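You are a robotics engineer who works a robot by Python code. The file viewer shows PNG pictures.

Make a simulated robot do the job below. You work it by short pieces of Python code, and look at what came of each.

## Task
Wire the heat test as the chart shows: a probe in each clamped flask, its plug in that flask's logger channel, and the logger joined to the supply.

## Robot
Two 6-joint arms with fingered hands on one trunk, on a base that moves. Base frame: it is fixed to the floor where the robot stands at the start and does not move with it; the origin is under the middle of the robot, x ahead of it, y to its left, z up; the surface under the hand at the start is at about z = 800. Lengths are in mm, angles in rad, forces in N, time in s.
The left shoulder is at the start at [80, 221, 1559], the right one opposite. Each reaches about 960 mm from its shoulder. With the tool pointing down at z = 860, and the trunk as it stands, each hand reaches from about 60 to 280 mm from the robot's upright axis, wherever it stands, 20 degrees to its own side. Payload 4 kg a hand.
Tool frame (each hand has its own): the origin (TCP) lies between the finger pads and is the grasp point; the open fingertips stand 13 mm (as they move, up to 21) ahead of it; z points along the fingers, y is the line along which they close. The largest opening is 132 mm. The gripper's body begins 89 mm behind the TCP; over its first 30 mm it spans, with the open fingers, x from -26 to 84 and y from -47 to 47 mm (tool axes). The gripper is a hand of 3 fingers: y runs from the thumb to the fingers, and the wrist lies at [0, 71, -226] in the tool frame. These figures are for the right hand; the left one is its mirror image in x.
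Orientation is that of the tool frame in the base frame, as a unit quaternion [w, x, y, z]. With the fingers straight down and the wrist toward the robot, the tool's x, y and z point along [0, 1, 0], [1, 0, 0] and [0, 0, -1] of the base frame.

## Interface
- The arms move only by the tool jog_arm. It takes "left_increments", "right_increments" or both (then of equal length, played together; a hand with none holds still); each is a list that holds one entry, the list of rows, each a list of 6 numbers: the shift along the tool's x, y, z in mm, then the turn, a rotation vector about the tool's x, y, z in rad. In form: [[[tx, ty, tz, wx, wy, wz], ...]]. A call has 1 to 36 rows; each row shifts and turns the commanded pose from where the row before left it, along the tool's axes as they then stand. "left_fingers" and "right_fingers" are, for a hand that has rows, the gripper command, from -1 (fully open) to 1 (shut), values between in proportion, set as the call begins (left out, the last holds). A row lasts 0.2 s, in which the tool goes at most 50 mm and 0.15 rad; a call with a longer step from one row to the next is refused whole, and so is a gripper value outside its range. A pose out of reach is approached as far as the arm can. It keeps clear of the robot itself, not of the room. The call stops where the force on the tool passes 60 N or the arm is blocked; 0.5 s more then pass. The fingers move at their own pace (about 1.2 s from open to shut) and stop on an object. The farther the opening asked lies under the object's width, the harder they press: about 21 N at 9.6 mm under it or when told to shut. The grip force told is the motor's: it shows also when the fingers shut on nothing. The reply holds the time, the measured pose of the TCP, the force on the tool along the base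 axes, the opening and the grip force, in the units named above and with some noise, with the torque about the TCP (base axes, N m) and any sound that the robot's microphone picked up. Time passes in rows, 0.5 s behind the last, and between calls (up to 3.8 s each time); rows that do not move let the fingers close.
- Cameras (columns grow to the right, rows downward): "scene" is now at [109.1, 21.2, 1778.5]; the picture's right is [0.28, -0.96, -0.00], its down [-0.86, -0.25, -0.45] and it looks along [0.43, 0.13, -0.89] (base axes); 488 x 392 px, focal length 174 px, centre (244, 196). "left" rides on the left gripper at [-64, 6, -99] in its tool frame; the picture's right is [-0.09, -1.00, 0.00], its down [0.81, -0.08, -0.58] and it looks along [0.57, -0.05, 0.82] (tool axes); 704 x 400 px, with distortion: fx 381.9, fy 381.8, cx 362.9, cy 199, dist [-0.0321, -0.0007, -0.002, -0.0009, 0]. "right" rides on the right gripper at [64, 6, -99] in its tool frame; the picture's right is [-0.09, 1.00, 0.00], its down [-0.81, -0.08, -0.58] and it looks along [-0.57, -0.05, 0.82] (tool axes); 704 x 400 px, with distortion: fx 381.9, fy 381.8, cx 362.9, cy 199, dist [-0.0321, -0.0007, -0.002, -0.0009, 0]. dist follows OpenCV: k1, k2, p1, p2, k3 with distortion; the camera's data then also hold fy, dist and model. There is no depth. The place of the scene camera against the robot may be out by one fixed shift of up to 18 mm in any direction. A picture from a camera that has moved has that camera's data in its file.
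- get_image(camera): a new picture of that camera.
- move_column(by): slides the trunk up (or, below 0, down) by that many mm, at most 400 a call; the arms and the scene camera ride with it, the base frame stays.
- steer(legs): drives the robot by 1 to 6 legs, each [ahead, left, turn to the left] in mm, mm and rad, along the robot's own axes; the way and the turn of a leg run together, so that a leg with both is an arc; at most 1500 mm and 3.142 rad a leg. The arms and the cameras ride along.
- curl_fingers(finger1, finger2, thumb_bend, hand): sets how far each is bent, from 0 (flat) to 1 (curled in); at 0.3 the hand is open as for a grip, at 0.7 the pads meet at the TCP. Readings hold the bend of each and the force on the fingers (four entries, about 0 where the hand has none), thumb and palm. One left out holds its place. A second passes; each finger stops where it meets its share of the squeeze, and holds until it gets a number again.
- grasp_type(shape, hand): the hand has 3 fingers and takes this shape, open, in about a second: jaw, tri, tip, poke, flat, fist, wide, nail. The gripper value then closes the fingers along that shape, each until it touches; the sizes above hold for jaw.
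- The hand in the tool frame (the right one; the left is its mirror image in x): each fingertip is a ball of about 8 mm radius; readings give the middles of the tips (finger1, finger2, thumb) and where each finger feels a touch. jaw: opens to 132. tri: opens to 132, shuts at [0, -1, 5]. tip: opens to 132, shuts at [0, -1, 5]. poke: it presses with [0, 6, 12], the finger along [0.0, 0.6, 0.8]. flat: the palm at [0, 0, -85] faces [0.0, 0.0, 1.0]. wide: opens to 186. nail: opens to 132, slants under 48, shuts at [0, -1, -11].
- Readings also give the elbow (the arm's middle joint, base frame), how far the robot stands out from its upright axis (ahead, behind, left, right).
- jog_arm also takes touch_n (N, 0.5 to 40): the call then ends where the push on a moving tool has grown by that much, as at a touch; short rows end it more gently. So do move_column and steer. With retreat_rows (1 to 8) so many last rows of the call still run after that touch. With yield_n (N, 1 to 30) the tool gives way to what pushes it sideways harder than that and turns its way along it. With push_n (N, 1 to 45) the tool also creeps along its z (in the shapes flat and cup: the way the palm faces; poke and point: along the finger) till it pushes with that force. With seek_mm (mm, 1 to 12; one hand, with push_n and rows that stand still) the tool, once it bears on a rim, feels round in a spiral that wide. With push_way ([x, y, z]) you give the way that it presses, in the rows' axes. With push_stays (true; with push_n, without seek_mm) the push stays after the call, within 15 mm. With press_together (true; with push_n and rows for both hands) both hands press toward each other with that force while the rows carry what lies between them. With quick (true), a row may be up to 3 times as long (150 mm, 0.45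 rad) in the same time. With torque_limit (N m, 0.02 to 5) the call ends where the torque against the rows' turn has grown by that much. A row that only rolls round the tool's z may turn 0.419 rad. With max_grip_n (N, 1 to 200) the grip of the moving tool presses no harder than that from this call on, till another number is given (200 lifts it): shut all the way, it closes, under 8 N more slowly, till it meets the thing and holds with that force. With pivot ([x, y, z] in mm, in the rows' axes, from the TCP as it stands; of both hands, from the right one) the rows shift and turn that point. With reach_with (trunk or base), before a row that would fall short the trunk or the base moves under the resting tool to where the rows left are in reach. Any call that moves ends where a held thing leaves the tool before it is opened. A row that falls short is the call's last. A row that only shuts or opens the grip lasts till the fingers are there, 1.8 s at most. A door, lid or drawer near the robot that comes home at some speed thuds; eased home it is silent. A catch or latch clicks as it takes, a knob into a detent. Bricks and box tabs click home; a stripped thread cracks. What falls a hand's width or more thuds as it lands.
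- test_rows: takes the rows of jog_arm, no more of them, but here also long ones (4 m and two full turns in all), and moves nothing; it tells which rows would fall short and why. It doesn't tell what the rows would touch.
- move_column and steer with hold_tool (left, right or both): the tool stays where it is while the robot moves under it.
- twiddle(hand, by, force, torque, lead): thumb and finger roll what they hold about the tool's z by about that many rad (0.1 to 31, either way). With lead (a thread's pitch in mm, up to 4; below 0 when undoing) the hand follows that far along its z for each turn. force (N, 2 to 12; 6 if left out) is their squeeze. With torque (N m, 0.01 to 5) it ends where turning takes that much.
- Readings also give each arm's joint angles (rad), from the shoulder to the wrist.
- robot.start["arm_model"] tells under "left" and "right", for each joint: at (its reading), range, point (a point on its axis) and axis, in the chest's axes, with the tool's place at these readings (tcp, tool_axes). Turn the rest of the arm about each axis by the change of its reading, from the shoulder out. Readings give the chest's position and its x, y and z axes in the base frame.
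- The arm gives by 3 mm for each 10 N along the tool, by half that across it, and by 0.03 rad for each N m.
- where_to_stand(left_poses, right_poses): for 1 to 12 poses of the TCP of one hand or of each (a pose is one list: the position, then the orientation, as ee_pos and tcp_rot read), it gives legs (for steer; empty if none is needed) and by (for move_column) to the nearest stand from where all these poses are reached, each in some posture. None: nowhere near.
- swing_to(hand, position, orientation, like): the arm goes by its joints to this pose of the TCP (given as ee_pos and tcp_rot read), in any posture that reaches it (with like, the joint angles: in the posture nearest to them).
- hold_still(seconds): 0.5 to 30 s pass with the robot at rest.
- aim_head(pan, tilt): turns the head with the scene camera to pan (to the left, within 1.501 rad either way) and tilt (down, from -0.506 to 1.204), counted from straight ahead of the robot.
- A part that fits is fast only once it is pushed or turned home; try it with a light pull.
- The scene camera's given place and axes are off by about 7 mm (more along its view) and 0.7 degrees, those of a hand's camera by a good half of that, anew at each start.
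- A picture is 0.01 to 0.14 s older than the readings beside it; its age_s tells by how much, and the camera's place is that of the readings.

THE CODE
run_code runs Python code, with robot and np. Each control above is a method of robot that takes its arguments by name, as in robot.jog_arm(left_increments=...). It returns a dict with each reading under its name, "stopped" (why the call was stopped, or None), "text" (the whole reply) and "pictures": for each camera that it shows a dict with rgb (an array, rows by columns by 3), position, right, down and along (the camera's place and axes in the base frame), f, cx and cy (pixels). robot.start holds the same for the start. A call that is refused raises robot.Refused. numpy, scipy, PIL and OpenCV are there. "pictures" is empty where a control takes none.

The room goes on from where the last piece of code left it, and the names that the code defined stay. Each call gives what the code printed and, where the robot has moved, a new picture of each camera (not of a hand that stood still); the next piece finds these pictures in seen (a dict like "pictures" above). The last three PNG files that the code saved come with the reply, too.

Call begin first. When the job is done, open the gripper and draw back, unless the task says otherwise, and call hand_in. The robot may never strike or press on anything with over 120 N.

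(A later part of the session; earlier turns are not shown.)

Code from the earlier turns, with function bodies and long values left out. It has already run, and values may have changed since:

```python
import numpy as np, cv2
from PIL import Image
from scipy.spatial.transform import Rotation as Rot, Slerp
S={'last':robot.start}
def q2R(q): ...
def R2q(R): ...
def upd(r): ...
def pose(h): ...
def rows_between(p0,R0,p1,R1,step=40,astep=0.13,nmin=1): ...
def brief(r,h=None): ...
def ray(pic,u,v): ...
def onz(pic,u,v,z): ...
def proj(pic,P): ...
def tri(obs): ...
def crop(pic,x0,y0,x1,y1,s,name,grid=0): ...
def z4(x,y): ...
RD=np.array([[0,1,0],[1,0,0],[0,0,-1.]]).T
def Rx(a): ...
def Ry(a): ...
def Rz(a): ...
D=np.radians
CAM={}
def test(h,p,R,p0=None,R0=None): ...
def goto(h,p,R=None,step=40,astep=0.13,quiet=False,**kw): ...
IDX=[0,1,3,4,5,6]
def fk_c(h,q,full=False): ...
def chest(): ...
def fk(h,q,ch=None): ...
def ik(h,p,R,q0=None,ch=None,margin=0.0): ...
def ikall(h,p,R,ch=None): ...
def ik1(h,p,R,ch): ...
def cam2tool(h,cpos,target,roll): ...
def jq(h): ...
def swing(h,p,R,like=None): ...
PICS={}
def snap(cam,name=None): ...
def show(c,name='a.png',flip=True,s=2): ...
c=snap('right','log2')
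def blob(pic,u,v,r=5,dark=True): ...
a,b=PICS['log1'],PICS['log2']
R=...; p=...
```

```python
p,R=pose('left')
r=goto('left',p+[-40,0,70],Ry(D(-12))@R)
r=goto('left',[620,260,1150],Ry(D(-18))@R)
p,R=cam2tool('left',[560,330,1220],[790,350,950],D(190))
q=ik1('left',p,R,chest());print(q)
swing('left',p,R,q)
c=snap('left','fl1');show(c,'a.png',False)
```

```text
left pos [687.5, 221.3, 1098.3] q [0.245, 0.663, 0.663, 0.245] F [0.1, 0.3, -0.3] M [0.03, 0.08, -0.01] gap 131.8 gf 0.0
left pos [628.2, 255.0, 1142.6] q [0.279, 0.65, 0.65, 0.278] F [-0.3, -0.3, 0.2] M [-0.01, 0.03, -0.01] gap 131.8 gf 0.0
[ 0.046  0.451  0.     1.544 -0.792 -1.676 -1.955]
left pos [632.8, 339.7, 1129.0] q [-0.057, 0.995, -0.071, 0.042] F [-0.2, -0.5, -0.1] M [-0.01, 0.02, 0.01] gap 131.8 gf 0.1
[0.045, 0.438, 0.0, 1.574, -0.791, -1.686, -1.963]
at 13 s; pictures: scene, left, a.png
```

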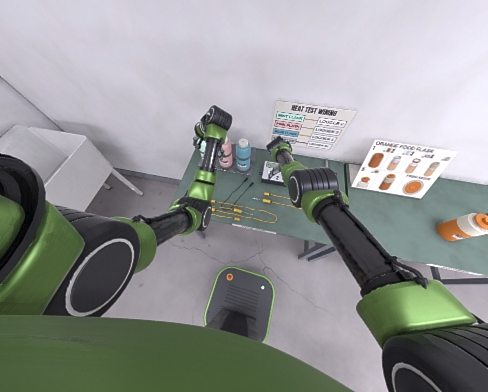

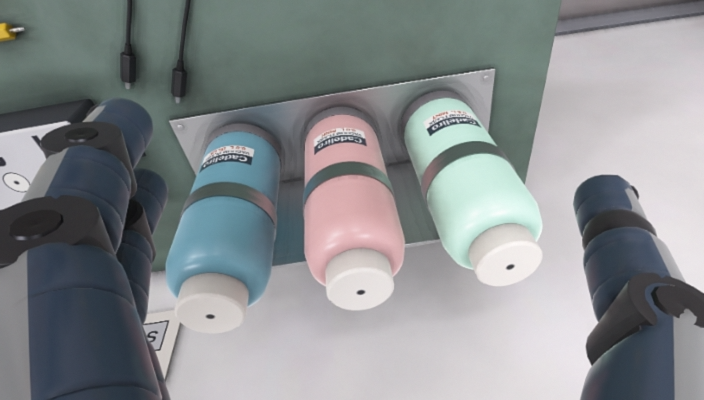

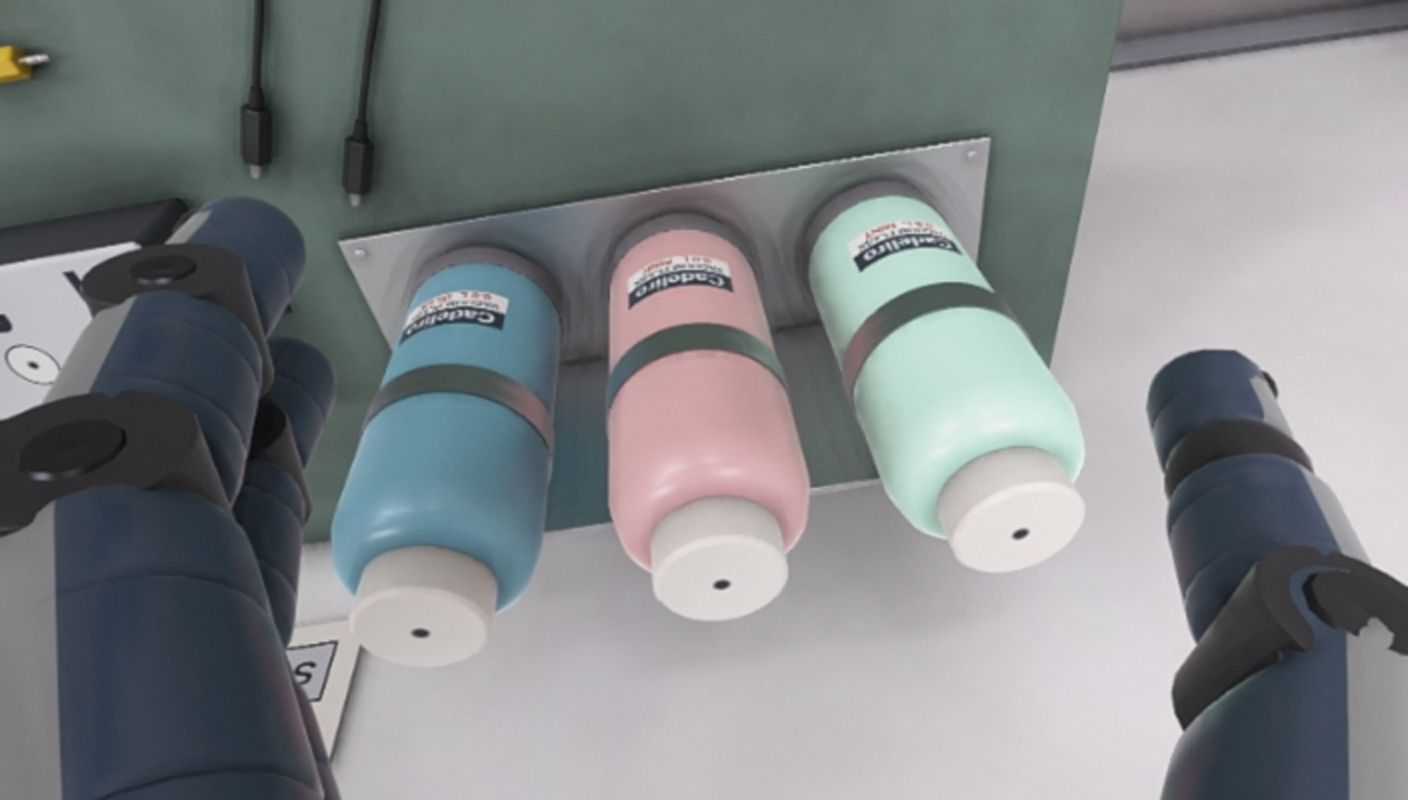

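```python
a=PICS['fl1'];b=robot.start['pictures']['left']
print('pink',tri([(a,*blob(a,360,292)),(b,*blob(b,207,324))]))
p,R=pose('left')
print(test('left',[430,300,1020],R))
print(ik('left',[430,300,1020],R))
print(ik('left',[400,300,1000],Ry(D(20))@R))
print(ik('left',[400,300,1000],Rz(D(-45))@Ry(D(20))@R))
print(ik('left',[400,300,1000],Rz(D(-45))@R))
```

```text
pink (array([ 809. ,  336.9, 1039.8]), [1.2, 1.2])
every row is in reach
left fingertips at the last pose, as now bent (base frame): [[409.0, 229.0, 1004.0], [433.0, 226.0, 1006.0], [442.0, 374.0, 1024.0]]
(array([-0.044, -0.152,  0.   ,  1.99 , -0.807, -1.629, -1.78 ]), 0.0061258510344416855)
(array([-0.039, -0.039,  0.   ,  1.811, -0.824, -1.822, -1.989]), 0.006115023536632176)
(array([-0.065, -0.251,  0.   ,  2.012, -0.663, -1.299, -2.525]), 0.005997499456659314)
(array([ 0.148, -0.392,  0.   ,  2.127, -0.365, -0.991, -2.538]), 0.006148812674419848)
at 13 s; pictures: scene
```

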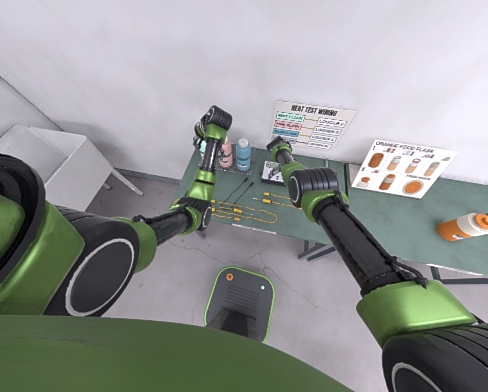

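```python
p,R=pose('left')
goto('left',[640,240,1130],Rz(D(15))@R);c=snap('left','fl2');show(c,'a.png',False)
RL=Rz(D(-90))@RD
goto('left',[430,290,1000],Ry(D(10))@RL);c=snap('left','cab1');show(c,'b.png',False)
goto('left',[430,130,1000],Ry(D(10))@RL);c=snap('left','cab2');show(c,'c.png',False)
```

```text
left pos [639.4, 239.1, 1129.0] q [-0.067, 0.995, 0.059, 0.034] F [-0.1, 0.1, -0.6] M [-0.02, -0.01, 0.0] gap 131.8 gf 0.1
left pos [431.5, 289.7, 1000.4] q [0.004, 0.996, 0.0, -0.088] F [-0.7, -0.3, 0.0] M [0.04, -0.01, 0.0] gap 131.8 gf 0.1
left pos [430.7, 201.5, 998.9] q [0.002, 0.996, 0.0, -0.084] F [-0.2, 0.1, -0.6] M [-0.03, -0.04, 0.01] gap 131.8 gf 0.0
at 17 s; pictures: scene, left, a.png, b.png, c.png
```

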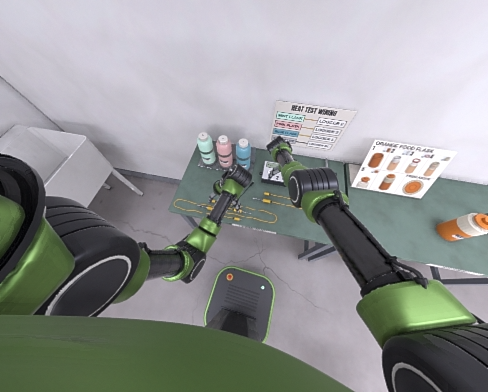

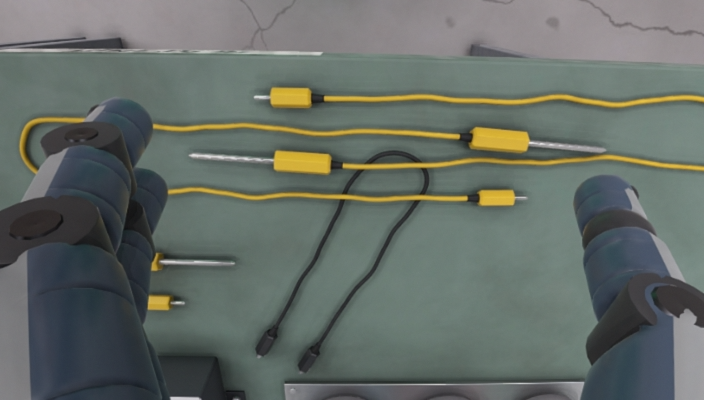

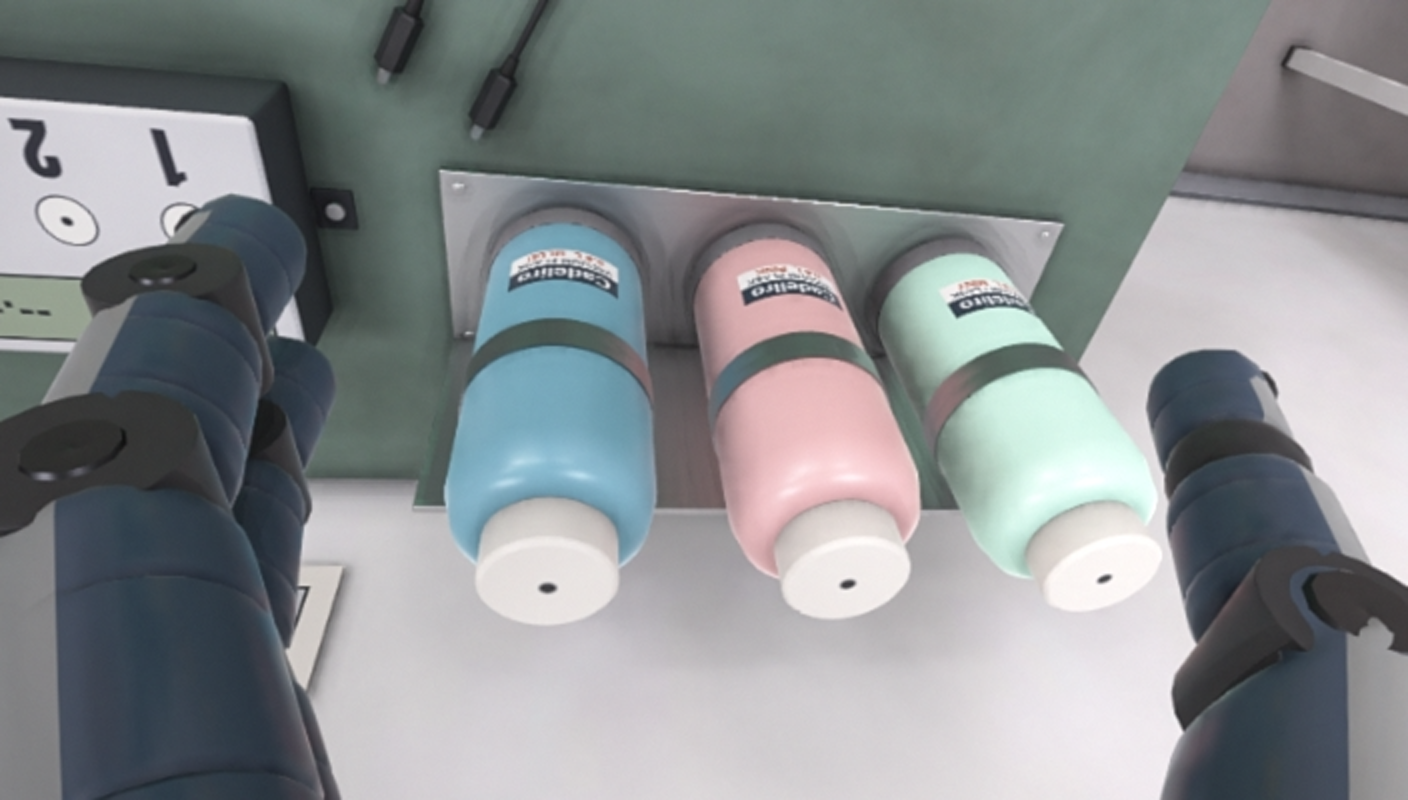

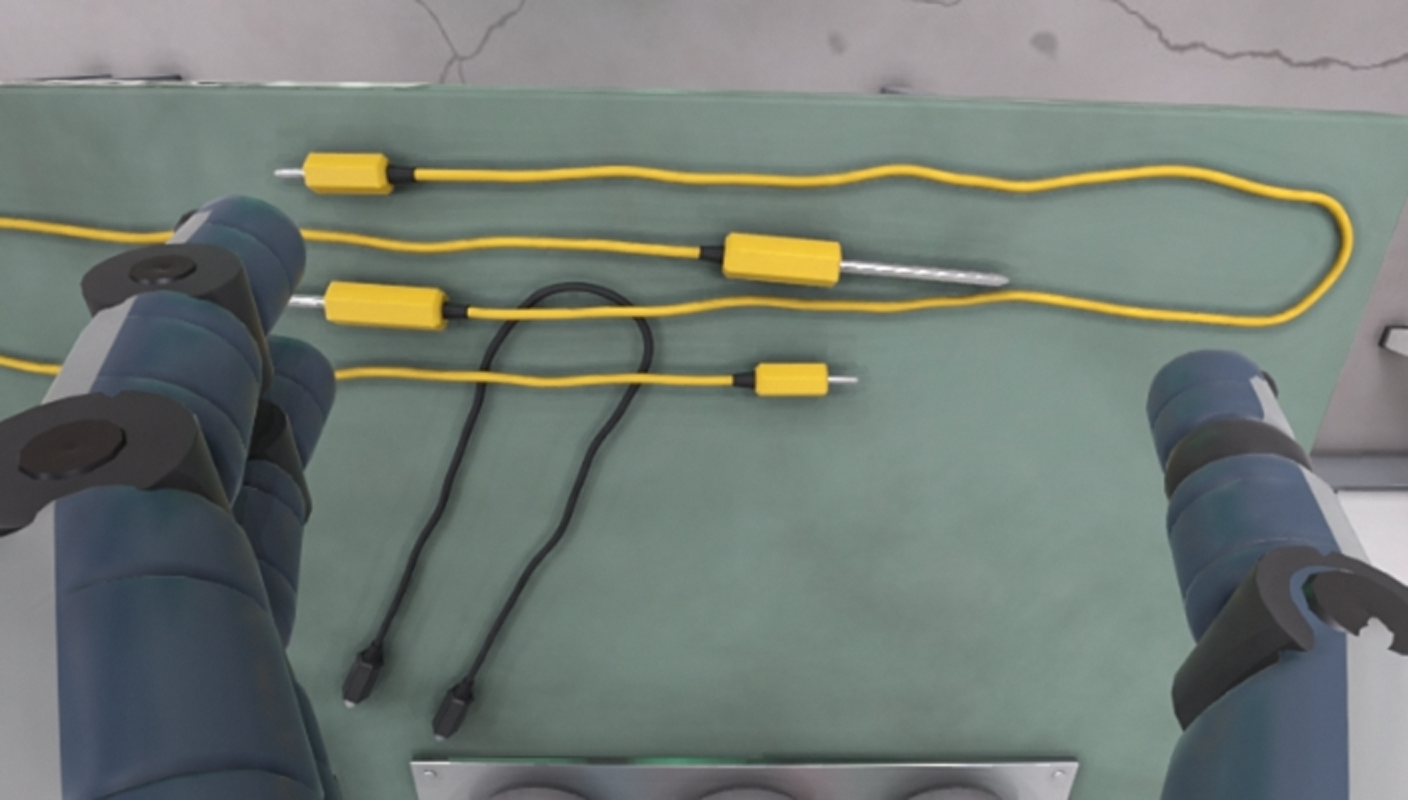

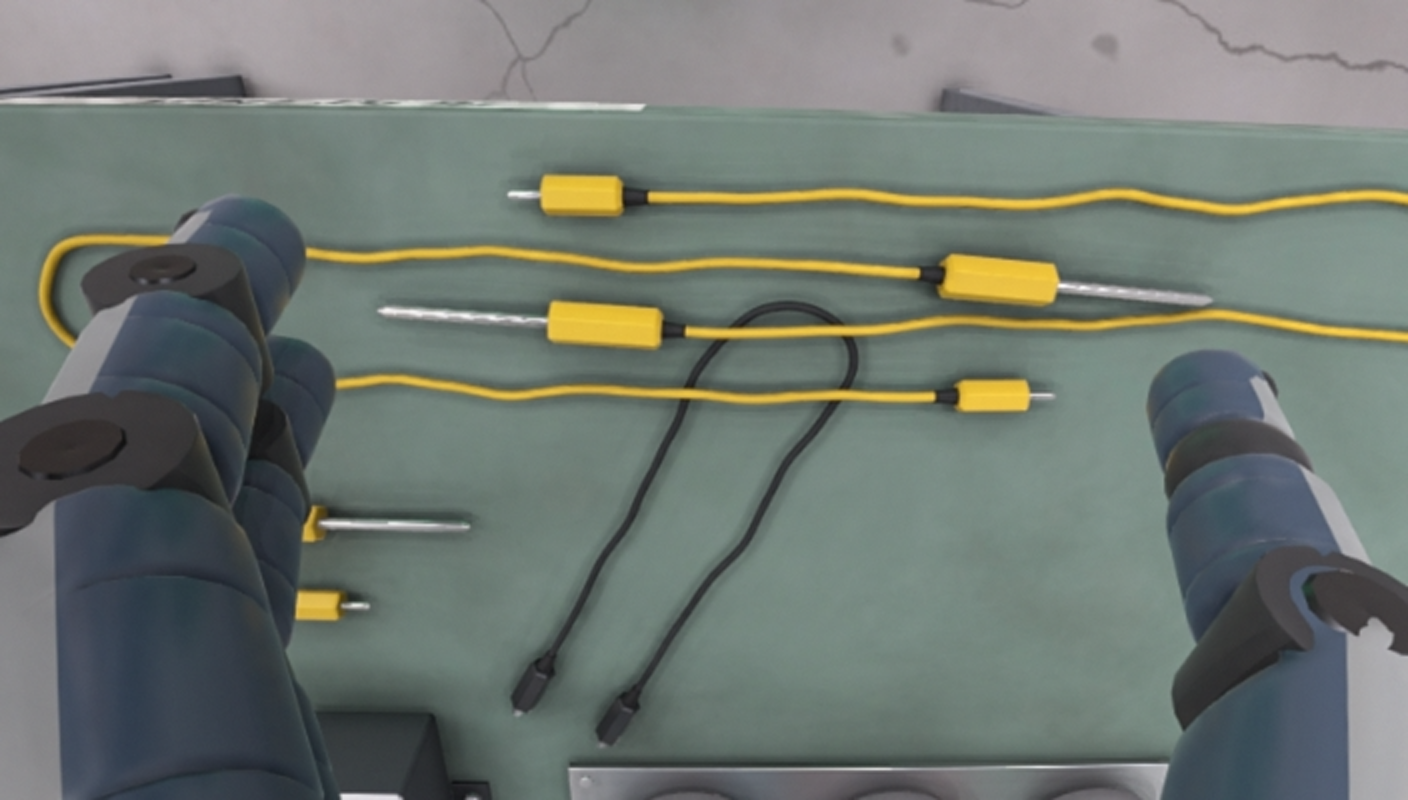

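```python
print(S['last']['text'])
print(test('left',[430,130,1000],Ry(D(10))@RL))
a,b=PICS['fl1'],PICS['fl2']
for n,p1,p2 in [('blue',(210,316),(273,294)),('pink',(360,292),(424,292)),('mint',(510,267),(552,289))]:
    print(n,tri([(a,*blob(a,*p1)),(b,*blob(b,*p2))]))
a,b=PICS['cab1'],PICS['cab2']
def h2(x,y): return (x-0.5)/2,(y-0.5)/2
for n,p1,p2 in [('plugB tip',(275,174),(508,194)),('plugB front',(305,174),(541,195)),('plugB back',(388,174),(622,196)),('plugB boot',(414,175),(648,197)),('probeC tip',(1009,281),(1213,300)),('probeC front',(841,266),(1058,287)),('probeC back',(724,255),(942,274)),('plugC tip',(858,380),(1055,397)),('probeB back',(445,311),(662,329)),('blk1 tip',(349,705),(518,713)),('blk2 tip',(439,739),(603,745)),('screw',(431,773),(586,781))]:
    print(n,tri([(a,*h2(*p1)),(b,*h2(*p2))]))
for sh in ['tri','nail','tip']:
    r=upd(robot.grasp_type(shape=sh,hand='left'));print(sh,r['left_fingertips'],r['left_bend'],r['left_finger_gap'])
    r=upd(robot.jog_arm(left_increments=[[[0]*6]],left_fingers=0.75));print(sh,r['left_fingertips'],r['left_bend'],r['left_finger_gap'])
    show(snap('left'),sh+'.png',False,1)
```

```text
time_s: 17.0
left_ee_pos: [430.7, 201.5, 998.9]
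left_tcp_rot: [0.002, 0.996, 0.0, -0.084]
left_ft_force: [-0.2, 0.1, -0.6]
left_moment: [-0.03, -0.04, 0.01]
left_finger_gap: 131.8
left_gripper_force: 0.0
left_shape: jaw
left_bend: [0.3, 0.3, 0.3]
left_finger forces: [0.0, 0.0, 0.0, 0.0, 0.0, 0.0]
left_fingertips: [[-12.1, 73.8, 5.1], [11.9, 73.8, 4.4], [-0.1, -75.2, 3.3]]
left_joint angles: [-0.232, 0.042, 0.0, 1.752, -0.719, -2.018, -1.648]
left_elbow: [133.9, 209.5, 1185.1]
left hand out of reach, approached as far as the arm can: row 3 (row 3: joint 5 at its end (1 is at the shoulder); short by 31.0 mm and 0.0 rad)
right_ee_pos: [672.1, -49.6, 981.7]
right_tcp_rot: [0.009, -0.01, 1.0, -0.001]
right_ft_force: [0.7, -0.8, -0.5]
right_moment: [-0.02, -0.01, 0.01]
right_finger_gap: 131.6
right_gripper_force: 0.1
right_shape: jaw
right_bend: [0.3, 0.3, 0.3]
right_finger forces: [0.1, 0.1, 0.1, 0.0, 0.0, 0.0]
right_fingertips: [[11.7, 74.2, 5.4], [-11.7, 74.5, 4.4], [-0.2, -74.6, 4.3]]
right_joint angles: [-0.391, 0.967, 0.0, 0.208, -0.653, -1.477, -1.026]
right_elbow: [382.3, -96.2, 1379.5]
left joints allow a turn about the tool's z of: [1.396, 0.0]
trunk travel left (down, up): [-811.0, 29.0]
robot x, y, heading: [-2.6, 4.1, -0.0]
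stands out: [722.0, 290.0, 309.0, 313.0]
chest position: [5.0, 2.1, 1557.6]
chest axes: [[1.0, 0.0, -0.0028], [0.0, 1.0, -0.0009], [0.0028, 0.0009, 1.0]]
head pan, tilt: [0.284, 1.098]
left hand would fall short: row 1 (row 1: joint 5 at its end (1 is at the shoulder); short by 68.0 mm and 0.0 rad; no clear posture reaches the last pose from here; it does with the base -71.0 mm ahead and -71.0 to the left; it does with the tool turned by [0.0, -0.262, 0.0] rad about the base axes; with reach_with the robot looks for a place from which the rows are in reach)
left fingertips at the last pose, as now bent (base frame): [[417.0, 56.0, 996.0], [441.0, 56.0, 992.0], [430.0, 205.0, 995.0]]
blue (array([ 814.4,  219.1, 1043.8]), [0.2, 0.2])
pink (array([ 806.7,  336.7, 1043.2]), [0.1, 0.1])
mint (array([ 798.6,  454.6, 1042.8]), [0.0, 0.0])
plugB tip (array([445.6, 119.8, 810.6]), [1.2, 1.2])
plugB front (array([444.1, 133.2, 814.3]), [1.1, 1.1])
plugB back (array([442.1, 163.4, 811.8]), [0.9, 0.9])
plugB boot (array([441.6, 173.3, 812.1]), [1.0, 1.0])
probeC tip (array([462.3, 408.5, 810.4]), [1.2, 1.2])
probeC front (array([461. , 338.3, 816.5]), [1.0, 1.0])
probeC back (array([462. , 292.6, 810.3]), [1.3, 1.3])
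plugC tip (array([511.9, 354.7, 808.9]), [0.8, 0.8])
probeB back (array([494.9, 181.6, 811.4]), [1.1, 1.1])
blk1 tip (array([718.4, 117. , 813.5]), [1.1, 1.1])
blk2 tip (array([739. , 162.8, 813.6]), [1.2, 1.2])
screw (array([777.3, 152.8, 806.4]), [0.3, 0.3])
tri [[-12.1, 73.8, 5.1], [11.9, 73.8, 4.4], [-0.1, -75.2, 3.3]] [0.3, 0.3, 0.3] 131.8
tri [[-12.6, 15.1, 5.4], [12.1, 16.0, 4.7], [-0.1, -16.1, 3.5]] [0.65, 0.65, 0.65] 17.8
nail [[-11.5, 71.7, 6.2], [11.9, 72.3, 5.7], [-0.8, -74.0, 4.9]] [0.31, 0.31, 0.3] 131.9
nail [[-11.6, 14.7, -11.2], [12.6, 14.9, -10.8], [-0.3, -16.7, -12.3]] [0.71, 0.71, 0.5] 16.6
tip [[-11.7, 70.2, 6.1], [12.1, 69.6, 5.9], [0.1, -73.1, 3.9]] [0.32, 0.32, 0.31] 128.2
tip [[-12.0, 15.1, 5.1], [11.7, 15.2, 5.0], [0.0, -14.7, 3.8]] [0.66, 0.66, 0.66] 14.7
at 27 s; pictures: scene, left, tri.png, nail.png, tip.png
```

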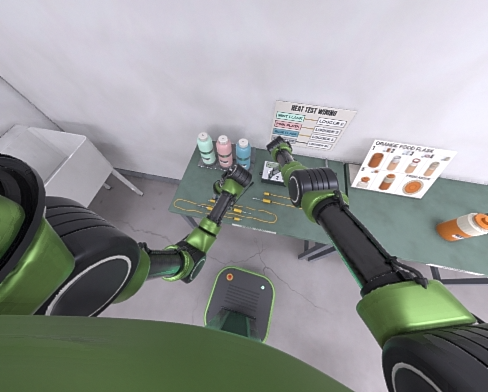

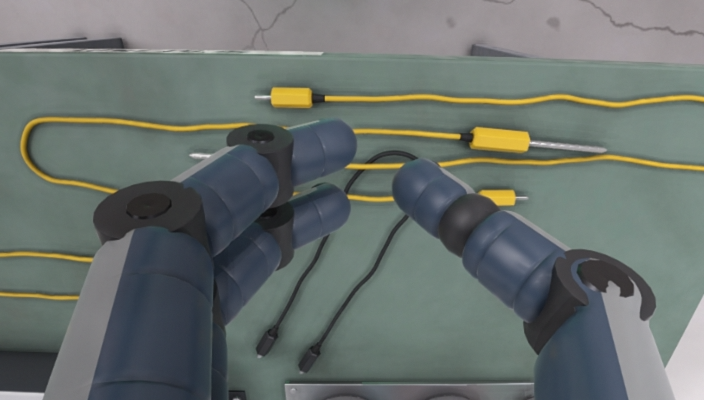

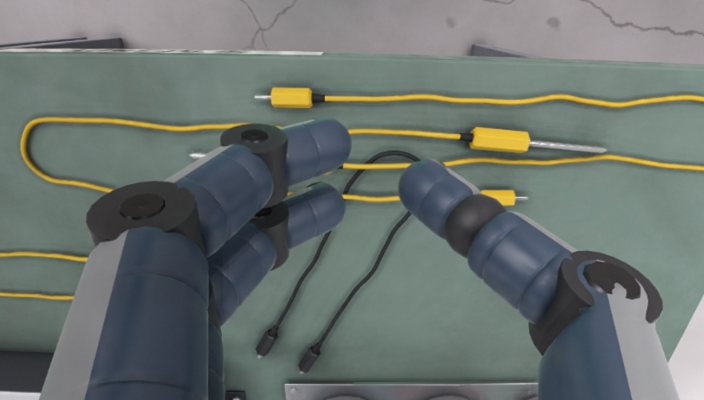

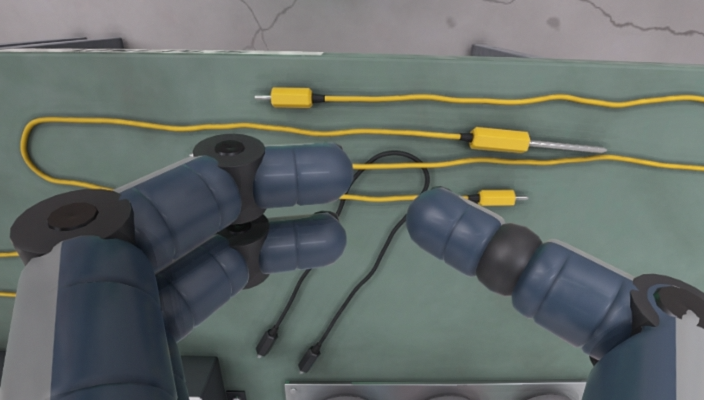

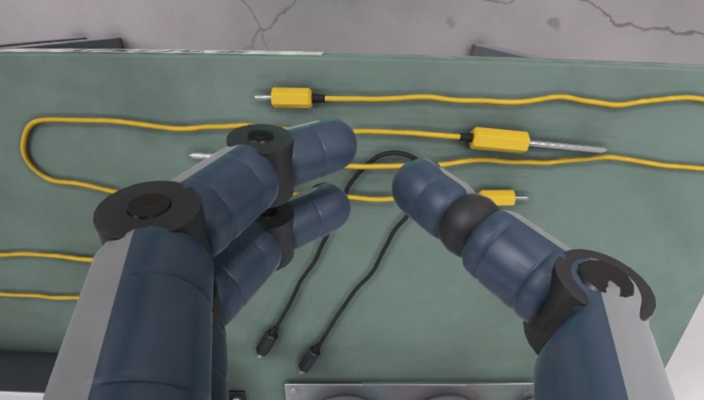

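```python
def toolcam(h,corr=None):
    t,Rc=CAM[h]
    return dict(position=t,right=Rc[:,0],down=Rc[:,1],along=Rc[:,2],f=381.9,fy=381.8,cx=362.9,cy=199.,dist=np.array([-0.0321,-0.0007,-0.002,-0.0009,0]))
def overlay(h,c,tips,name,s=3,box=(200,60,560,300)):
    tc=toolcam(h);im=cv2.resize(c['rgb'],None,fx=s,fy=s,interpolation=cv2.INTER_CUBIC).copy()
    for t in tips:
        u,v=proj(tc,t);d=(np.array(t)-tc['position'])@tc['along']
        cv2.circle(im,(int((u+.5)*s),int((v+.5)*s)),int(8*381.9/d*s),(255,0,0),1)
    Image.fromarray(im[box[1]*s:box[3]*s,box[0]*s:box[2]*s]).save(name)
for h in ['left','right']:
    upd(robot.grasp_type(shape='jaw',hand=h))
    r=upd(robot.jog_arm(**{h+'_increments':[[[0]*6]],h+'_fingers':0.6}));print(r[h+'_fingertips'],r[h+'_finger_gap'])
    c=snap(h,h+'_tips');overlay(h,c,r[h+'_fingertips'],h+'.png')
```

```text
[[-11.7, 20.8, 5.4], [11.2, 20.8, 4.7], [0.6, -21.5, 3.9]] 24.5
[[11.4, 20.8, 4.7], [-11.6, 20.8, 4.8], [-0.3, -22.5, 4.3]] 25.9
at 34 s; pictures: scene, right, left, left.png, right.png
```

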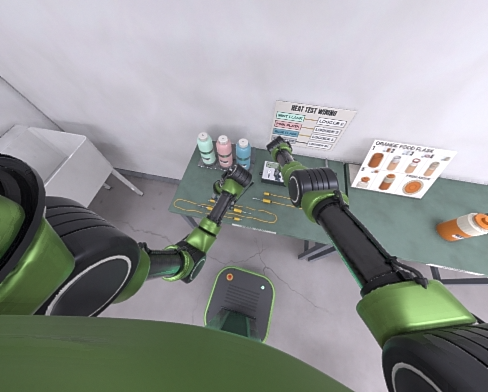

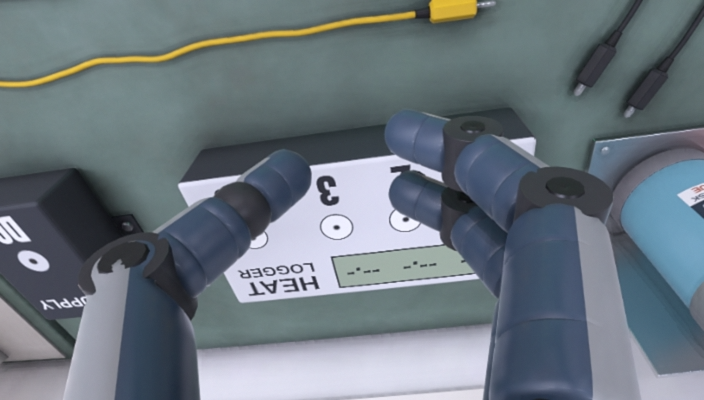

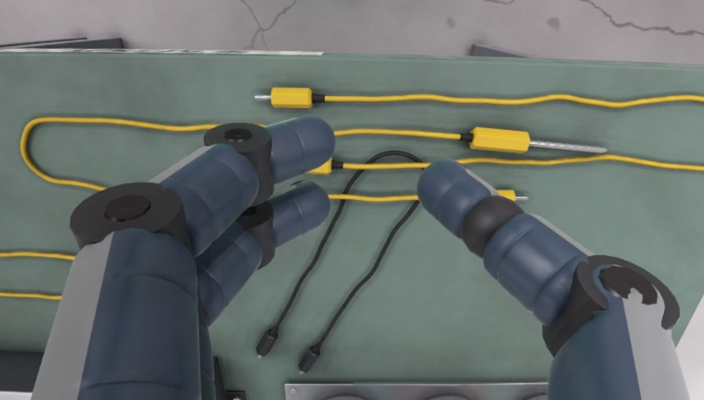

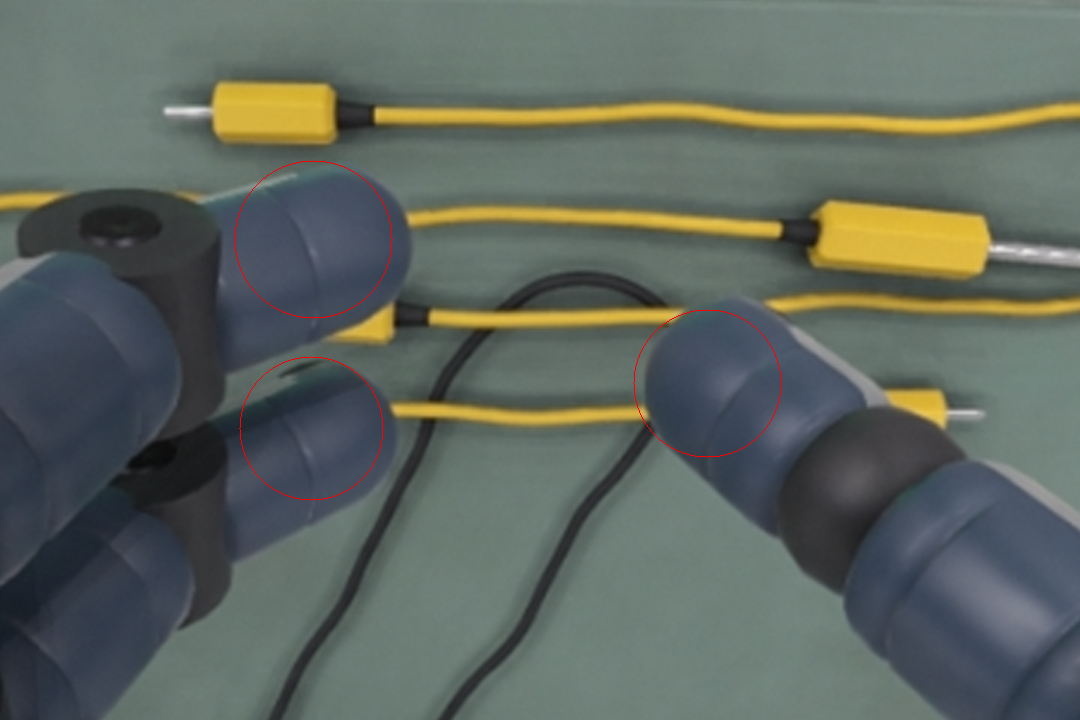

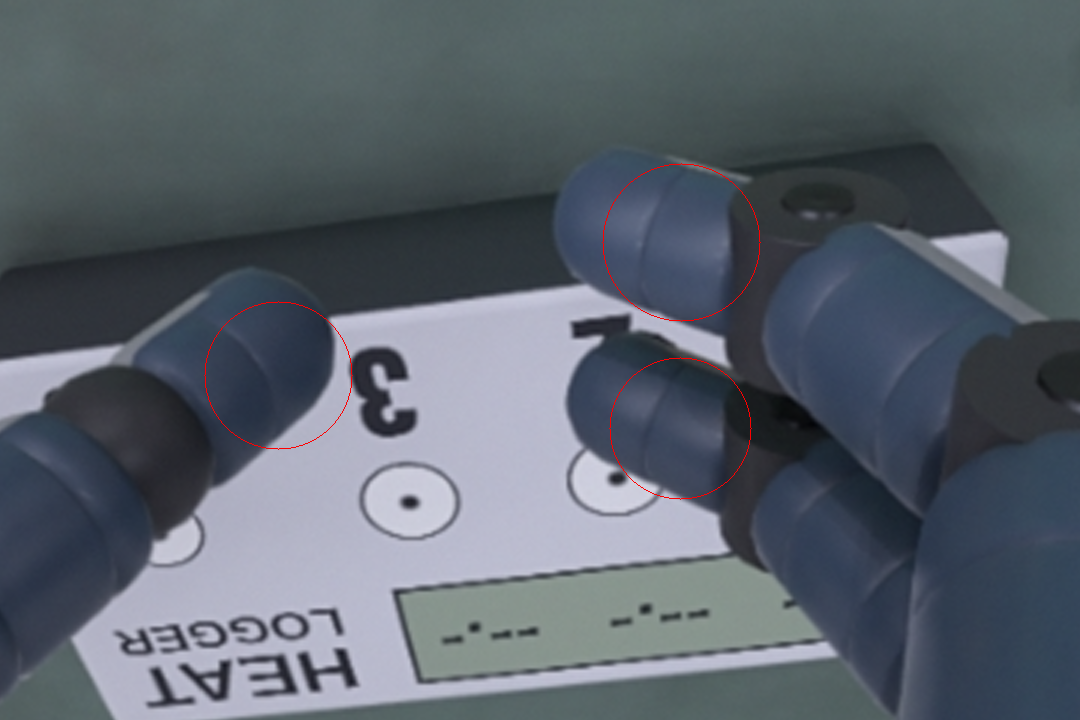

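```python
def Rpick(h,ang):
    d=np.array([np.cos(ang),np.sin(ang),0]);x=-d if h=='right' else d
    z=np.array([0,0,-1.]);return np.stack([x,np.cross(z,x),z],1)
def Rins(h,az,tilt=0):
    z=np.array([np.cos(az),np.sin(az),0]);x=np.array([0,0,1.]) if h=='right' else np.array([0,0,-1.])
    R=np.stack([x,np.cross(z,x),z],1)
    return Rot.from_rotvec(tilt*np.cross([0,0,1.],z)).as_matrix()@R
def ikm(h,p,R,ch):
    out=[]
    for q0 in ([0,0.6,0,1.0,0,-1.0,0],[0,0.6,0,1.0,0.8,-1.0,1.7],[0,0.6,0,1.0,-0.8,-1.0,-1.7],[0,0.4,0,1.0,1.5,-0.8,-1.0],[0,0.4,0,1.0,-1.0,0.8,2.0]):
        q,e=ik(h,p,R,q0,ch)
        if e<2 and not any(np.abs(q-o).max()<0.05 for o in out): out.append(q)
    return out
for dx,dz in [(0,-250),(80,-200),(80,-300)]:
    ch=(np.array([5+dx,0,1559+dz]),np.eye(3));print('---',dx,dz)
    for n,h,p,R in [('pickblk','right',[705,110,812],Rpick('right',D(-23))),('pickblkL','left',[705,110,812],Rpick('left',D(-23))),
                    ('DC0','right',[809,-151,870],Rins('right',0)),('DC30','right',[809,-151,870],Rins('right',D(30))),('sup','right',[809,-290,880],Rins('right',D(0))),
                    ('ch1L','left',[797,30,870],Rins('left',D(-20))),('blueL','left',[814,219,1080],Rins('left',D(0))),('mintL','left',[800,455,1080],Rins('left',D(0))),
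                    ('pickA L','left',[600,15,812],Rpick('left',D(90))),('pickA R','right',[600,15,812],Rpick('right',D(90))),('pickB L','left',[490,160,812],Rpick('left',D(-90))),('pickC L','left',[460,315,812],Rpick('left',D(90)))]:
        print(n,[q[IDX].round(1).tolist() for q in ikm(h,p,R,ch)])
```

```text
--- 0 -250
pickblk []
pickblkL [[-0.3, 0.7, 0.9, -0.7, -1.5, -1.7], [-0.3, 0.7, 0.9, 2.4, 1.5, 1.4]]
DC0 [[0.0, 0.4, 1.0, 1.8, -0.7, -0.3], [0.0, 0.4, 1.0, -1.3, 0.7, 2.8]]
DC30 []
sup [[0.3, 0.4, 0.9, 1.7, -1.0, -0.3], [0.3, 0.4, 0.9, -1.4, 1.0, 2.9]]
ch1L [[-0.1, 0.5, 0.8, 1.8, -1.0, -0.3], [-0.1, 0.5, 0.8, -1.4, 1.0, 2.8]]
blueL [[0.1, 0.4, 1.6, 1.2, -0.9, 0.5], [0.1, 0.4, 1.6, -1.9, 0.9, -2.6]]
mintL [[0.6, 0.6, 1.3, 1.5, -1.3, 0.3], [0.6, 0.6, 1.3, -1.7, 1.3, -2.8]]
pickA L []
pickA R [[-0.5, 0.4, 1.5, -0.3, -1.2, -2.7], [-0.5, 0.4, 1.5, 2.8, 1.2, 0.5]]
pickB L [[-0.2, -0.1, 2.0, -0.1, -1.3, -3.0]]
pickC L []
--- 80 -200
pickblk []
pickblkL [[-0.3, 0.5, 1.2, -0.7, -1.6, -1.7], [-0.3, 0.5, 1.2, 2.4, 1.6, 1.5]]
DC0 [[0.0, 0.2, 1.1, 1.9, -0.7, -0.4], [0.0, 0.2, 1.1, -1.3, 0.7, 2.7]]
DC30 [[0.2, 0.5, 0.7, 1.6, -1.4, -0.4], [0.2, 0.5, 0.7, -1.5, 1.4, 2.7]]
sup [[0.3, 0.2, 1.1, 1.7, -1.0, -0.3], [0.3, 0.2, 1.1, -1.4, 1.0, 2.8]]
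ch1L [[-0.1, 0.3, 1.0, 1.8, -1.0, -0.4], [-0.1, 0.3, 1.0, -1.4, 1.0, 2.8]]
blueL [[0.2, 0.2, 1.8, 1.3, -0.9, 0.5], [0.2, 0.2, 1.8, -1.9, 0.9, -2.7]]
mintL [[0.6, 0.4, 1.5, 1.5, -1.3, 0.3], [0.6, 0.4, 1.5, -1.6, 1.3, -2.9]]
pickA L []
pickA R [[-0.6, 0.2, 1.6, -0.4, -1.2, -2.5], [-0.6, 0.2, 1.6, 2.8, 1.2, 0.6]]
pickB L [[-0.2, -0.3, 2.1, -0.2, -1.1, -2.9]]
pickC L []
--- 80 -300
pickblk []
pickblkL [[-0.3, 0.5, 1.4, -0.7, -1.8, -1.9]]
DC0 [[0.0, 0.1, 1.5, 1.5, -0.7, 0.1]]
DC30 [[0.2, 0.3, 1.2, 1.6, -1.4, -0.0]]
sup [[0.3, 0.2, 1.5, 1.5, -1.0, 0.1]]
ch1L [[-0.1, 0.2, 1.4, 1.6, -0.9, 0.0]]
blueL [[0.2, 0.3, 1.9, 1.1, -1.0, 0.8], [0.2, 0.3, 1.9, -2.0, 1.0, -2.4]]
mintL [[0.6, 0.5, 1.6, 1.4, -1.4, 0.5], [0.6, 0.5, 1.6, -1.7, 1.4, -2.6]]
pickA L []
pickA R [[-0.6, 0.2, 1.9, -0.4, -1.5, -2.7], [-0.6, 0.2, 1.9, 2.8, 1.5, 0.5]]
pickB L [[-0.2, -0.2, 2.4, -0.1, -1.5, -2.9]]
pickC L []
at 34 s; pictures: none, as the robot has not moved
```

```python
def show_text(r):
    keep=[l for l in r['text'].split('\n') if not l.startswith(('left_','right_','chest','head','stands','trunk travel','robot x','time_s')) and 'allow a turn' not in l]
    if keep: print(' | '.join(keep))
_brief=brief
def brief(r,h=None):
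    _brief(r,h);show_text(r)
pl=[430,330,1080];Rl=Ry(D(-20))@Rz(D(-130))@RD
pr=[560,-200,1080];Rr=Ry(D(-15))@Rz(D(130))@RD
for dz in (0,-230):
    ch=(np.array([5,0,1559+dz]),np.eye(3))
    print(ik('left',pl,Rl,ch=ch),ik('right',pr,Rr,ch=ch))
```

```text
(array([ 0.235, -0.364,  0.   ,  2.28 , -0.389, -1.042, -2.363]), 0.0062701682848393435) (array([-0.287,  1.064,  0.   ,  0.035, -0.906, -1.62 , -1.672]), 135.4449269961228)
(array([ 0.223,  0.251,  0.   ,  2.566, -0.397, -2.004, -2.723]), 21.36352750242198) (array([-0.19 ,  1.424,  0.   ,  0.035, -0.763, -1.971, -2.131]), 169.2728755738007)
at 34 s; pictures: none, as the robot has not moved
```

```python
pl=[520,330,1050];Rl=Ry(D(-20))@Rz(D(-130))@RD
pr=[560,-200,1050];Rr=Ry(D(-15))@Rz(D(130))@RD
for dz in (0,-230):
    ch=(np.array([5,0,1559+dz]),np.eye(3))
    print(ikm('left',pl,Rl,ch),ikm('right',pr,Rr,ch))
```

```text
[array([ 0.171, -0.137,  0.   ,  2.001, -0.456, -1.02 , -2.273]), array([ 0.171, -0.137,  0.   ,  2.001,  2.686,  1.02 ,  0.869])] [array([-0.196,  0.027,  0.   ,  1.857, -0.671, -1.299, -2.013]), array([-0.196,  0.027,  0.   ,  1.857,  2.471,  1.299,  1.128])]
[array([ 0.17 ,  0.216,  0.   ,  2.386, -0.388, -1.699, -2.576]), array([0.17 , 0.216, 0.   , 2.386, 2.754, 1.699, 0.566])] [array([-0.196,  0.353,  0.   ,  2.203, -0.669, -1.834, -2.426]), array([-0.196,  0.353,  0.   ,  2.203,  2.473,  1.834,  0.715])]
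at 34 s; pictures: none, as the robot has not moved
```

```python
swing('right',pr,Rr,[-0.196,0.027,0,1.857,-0.671,-1.299,-2.013])
swing('left',pl,Rl,[0.171,-0.137,0,2.0,-0.456,-1.02,-2.273])
r=upd(robot.move_column(by=-220,hold_tool='both'));brief(r)
r=upd(robot.steer(legs=[[40,150,0]]));brief(r);print(r['robot x, y, heading'],r['chest position'],r['stands out'])
r=upd(robot.aim_head(pan=0,tilt=1.0))
```

```text
right pos [560.5, -200.2, 1048.8] q [0.122, -0.34, 0.932, -0.044] F [-0.4, 0.2, 0.1] M [0.05, 0.02, -0.02] gap 25.9 gf 0.0
[-0.197, 0.023, 0.0, 1.869, -0.672, -1.302, -2.016]
left pos [520.1, 329.5, 1049.3] q [-0.058, 0.926, -0.335, 0.161] F [0.7, -0.3, 0.5] M [-0.02, 0.01, 0.0] gap 25.6 gf 0.0
[0.169, -0.138, 0.0, 2.012, -0.454, -1.03, -2.274]
left pos [519.4, 329.8, 1050.4] q [-0.059, 0.926, -0.335, 0.164] F [0.0, 0.1, 0.2] M [-0.01, -0.03, 0.01] gap 25.6 gf 0.1
right pos [560.4, -200.2, 1050.4] q [0.122, -0.34, 0.931, -0.045] F [-0.1, -0.2, 0.2] M [-0.01, -0.01, 0.02] gap 25.9 gf 0.1
left pos [559.3, 479.8, 1050.3] q [-0.059, 0.926, -0.335, 0.164] F [-0.2, -0.1, -0.2] M [0.01, 0.03, 0.0] gap 25.6 gf 0.2
right pos [601.3, -49.0, 1050.2] q [0.121, -0.34, 0.932, -0.046] F [-0.6, -0.5, 1.7] M [-0.01, 0.02, 0.01] gap 25.9 gf 0.1
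[37.7, 146.6, 0.001] [42.6, 151.2, 1338.0] [599.0, 290.0, 391.0, 303.0]
at 47 s; pictures: scene, right, left
```

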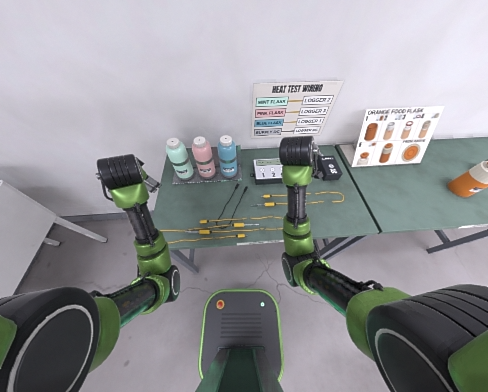

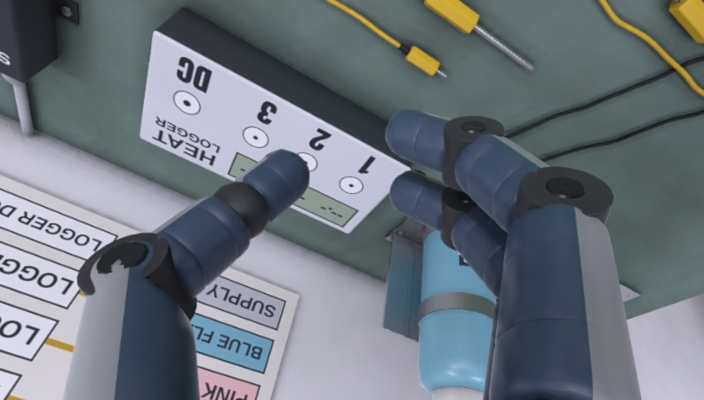

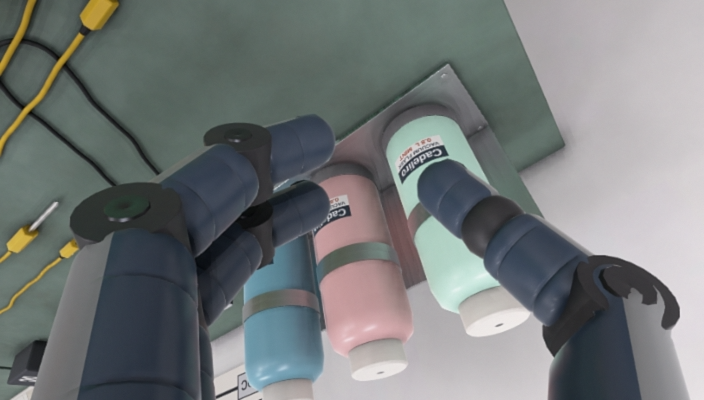

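```python
views=[]
for p,yaw,tx,ty in [([700,-60,940],90,0,0),([690,-200,950],100,0,0),([740,-170,940],135,0,0),([790,-150,940],170,0,0),([790,-60,960],160,20,0),([740,-60,930],110,0,20),([690,-80,930],110,0,-25),([720,-230,960],90,-15,0),([730,-40,950],70,0,-5)]:
    R=Rx(D(-tx))@Ry(D(ty))@Rz(D(yaw))@RD
    qs=ikm('right',p,R,chest());print(p,yaw,[q[IDX].round(1).tolist() for q in qs]);views.append((np.array(p,float),R,qs))
```

```text
[700, -60, 940] 90 [[-0.1, 0.7, 1.3, -0.8, -2.0, -1.7], [-0.1, 0.7, 1.3, 2.4, 2.0, 1.4]]
[690, -200, 950] 100 [[0.1, 0.6, 1.5, -0.7, -1.8, -2.1], [0.1, 0.6, 1.5, 2.5, 1.8, 1.1]]
[740, -170, 940] 135 [[0.1, 0.6, 1.4, -0.4, -1.4, -2.5]]
[790, -150, 940] 170 []
[790, -60, 960] 160 [[-0.2, 0.7, 1.2, -0.6, -1.3, -2.8], [-0.2, 0.7, 1.2, 2.5, 1.3, 0.4]]
[740, -60, 930] 110 [[-0.1, 1.0, 0.6, -0.6, -1.7, -2.0], [-0.1, 1.0, 0.6, 2.5, 1.7, 1.2]]
[690, -80, 930] 110 [[-0.1, 0.3, 1.8, -0.7, -1.5, -1.8], [-0.1, 0.3, 1.8, 2.4, 1.5, 1.3]]
[720, -230, 960] 90 [[0.2, 0.8, 1.2, -0.4, -1.8, -2.0]]
[730, -40, 950] 70 []
at 47 s; pictures: none, as the robot has not moved
```

```python
LOG=[]
def look(h,name=None):
    c=snap(h,name);c['hand']=h
    # tool pose consistent with the picture's stated camera pose
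    Rc=np.stack([c['right'],c['down'],c['along']],1);R=Rc@CAM[h][1].T
    u,_,vt=np.linalg.svd(R);c['R']=u@vt;c['p']=c['position']-c['R']@CAM[h][0]
    c['base']=tuple(S['last']['robot x, y, heading']);LOG.append(c);return c
def still(h,n=1,**kw): return upd(robot.jog_arm(**{h+'_increments':[[[0]*6]*n]},**kw))
still('right',right_fingers=-1)
CR=[]
for i in [6,5,4,2,1,7]:
    p,R,qs=views[i];r=goto('right',p,R,step=30,astep=0.1)
    if r['stopped']: break
    still('right',2);CR.append(look('right'))
def montage(cs,name,cols=2):
    ims=[c['rgb'] if isinstance(c,dict) else c for c in cs]
    while len(ims)%cols: ims.append(np.zeros_like(ims[0]))
    Image.fromarray(np.vstack([np.hstack(ims[i:i+cols]) for i in range(0,len(ims),cols)])).save(name)
montage(CR,'a.png')
for c in CR[-1:]: print(c['p'],pose('right')[0],Rot.from_matrix(c['R'].T@pose('right')[1]).as_rotvec())
```

```text
right pos [692.2, -80.6, 930.9] q [0.213, -0.17, 0.961, -0.04] F [0.1, 0.0, -0.2] M [0.01, -0.01, -0.01] gap 130.9 gf 0.0
right pos [739.6, -58.9, 929.7] q [-0.17, -0.171, 0.97, 0.031] F [0.0, 0.1, 0.0] M [0.01, -0.03, 0.0] gap 130.9 gf 0.1
right pos [788.8, -61.4, 961.0] q [-0.101, -0.566, 0.805, -0.143] F [0.0, 0.1, 0.0] M [0.01, -0.03, 0.0] gap 130.9 gf 0.1
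right pos [738.4, -169.7, 938.6] q [0.0, -0.382, 0.924, 0.002] F [-0.1, -0.7, -0.3] M [0.01, -0.01, 0.0] gap 130.9 gf 0.1
right pos [692.2, -200.4, 950.4] q [-0.001, -0.087, 0.996, -0.001] F [0.0, 0.5, 0.4] M [0.02, -0.01, 0.01] gap 130.9 gf 0.1
right pos [720.5, -230.2, 959.2] q [0.002, -0.002, 0.991, 0.13] F [-0.5, -0.2, 0.2] M [-0.01, 0.01, 0.03] gap 130.9 gf 0.1
[ 719.678 -230.992  960.447] [ 720.7 -230.6  959.1] [ 0.001 -0.002 -0.002]
at 63 s; pictures: scene, right, a.png
```

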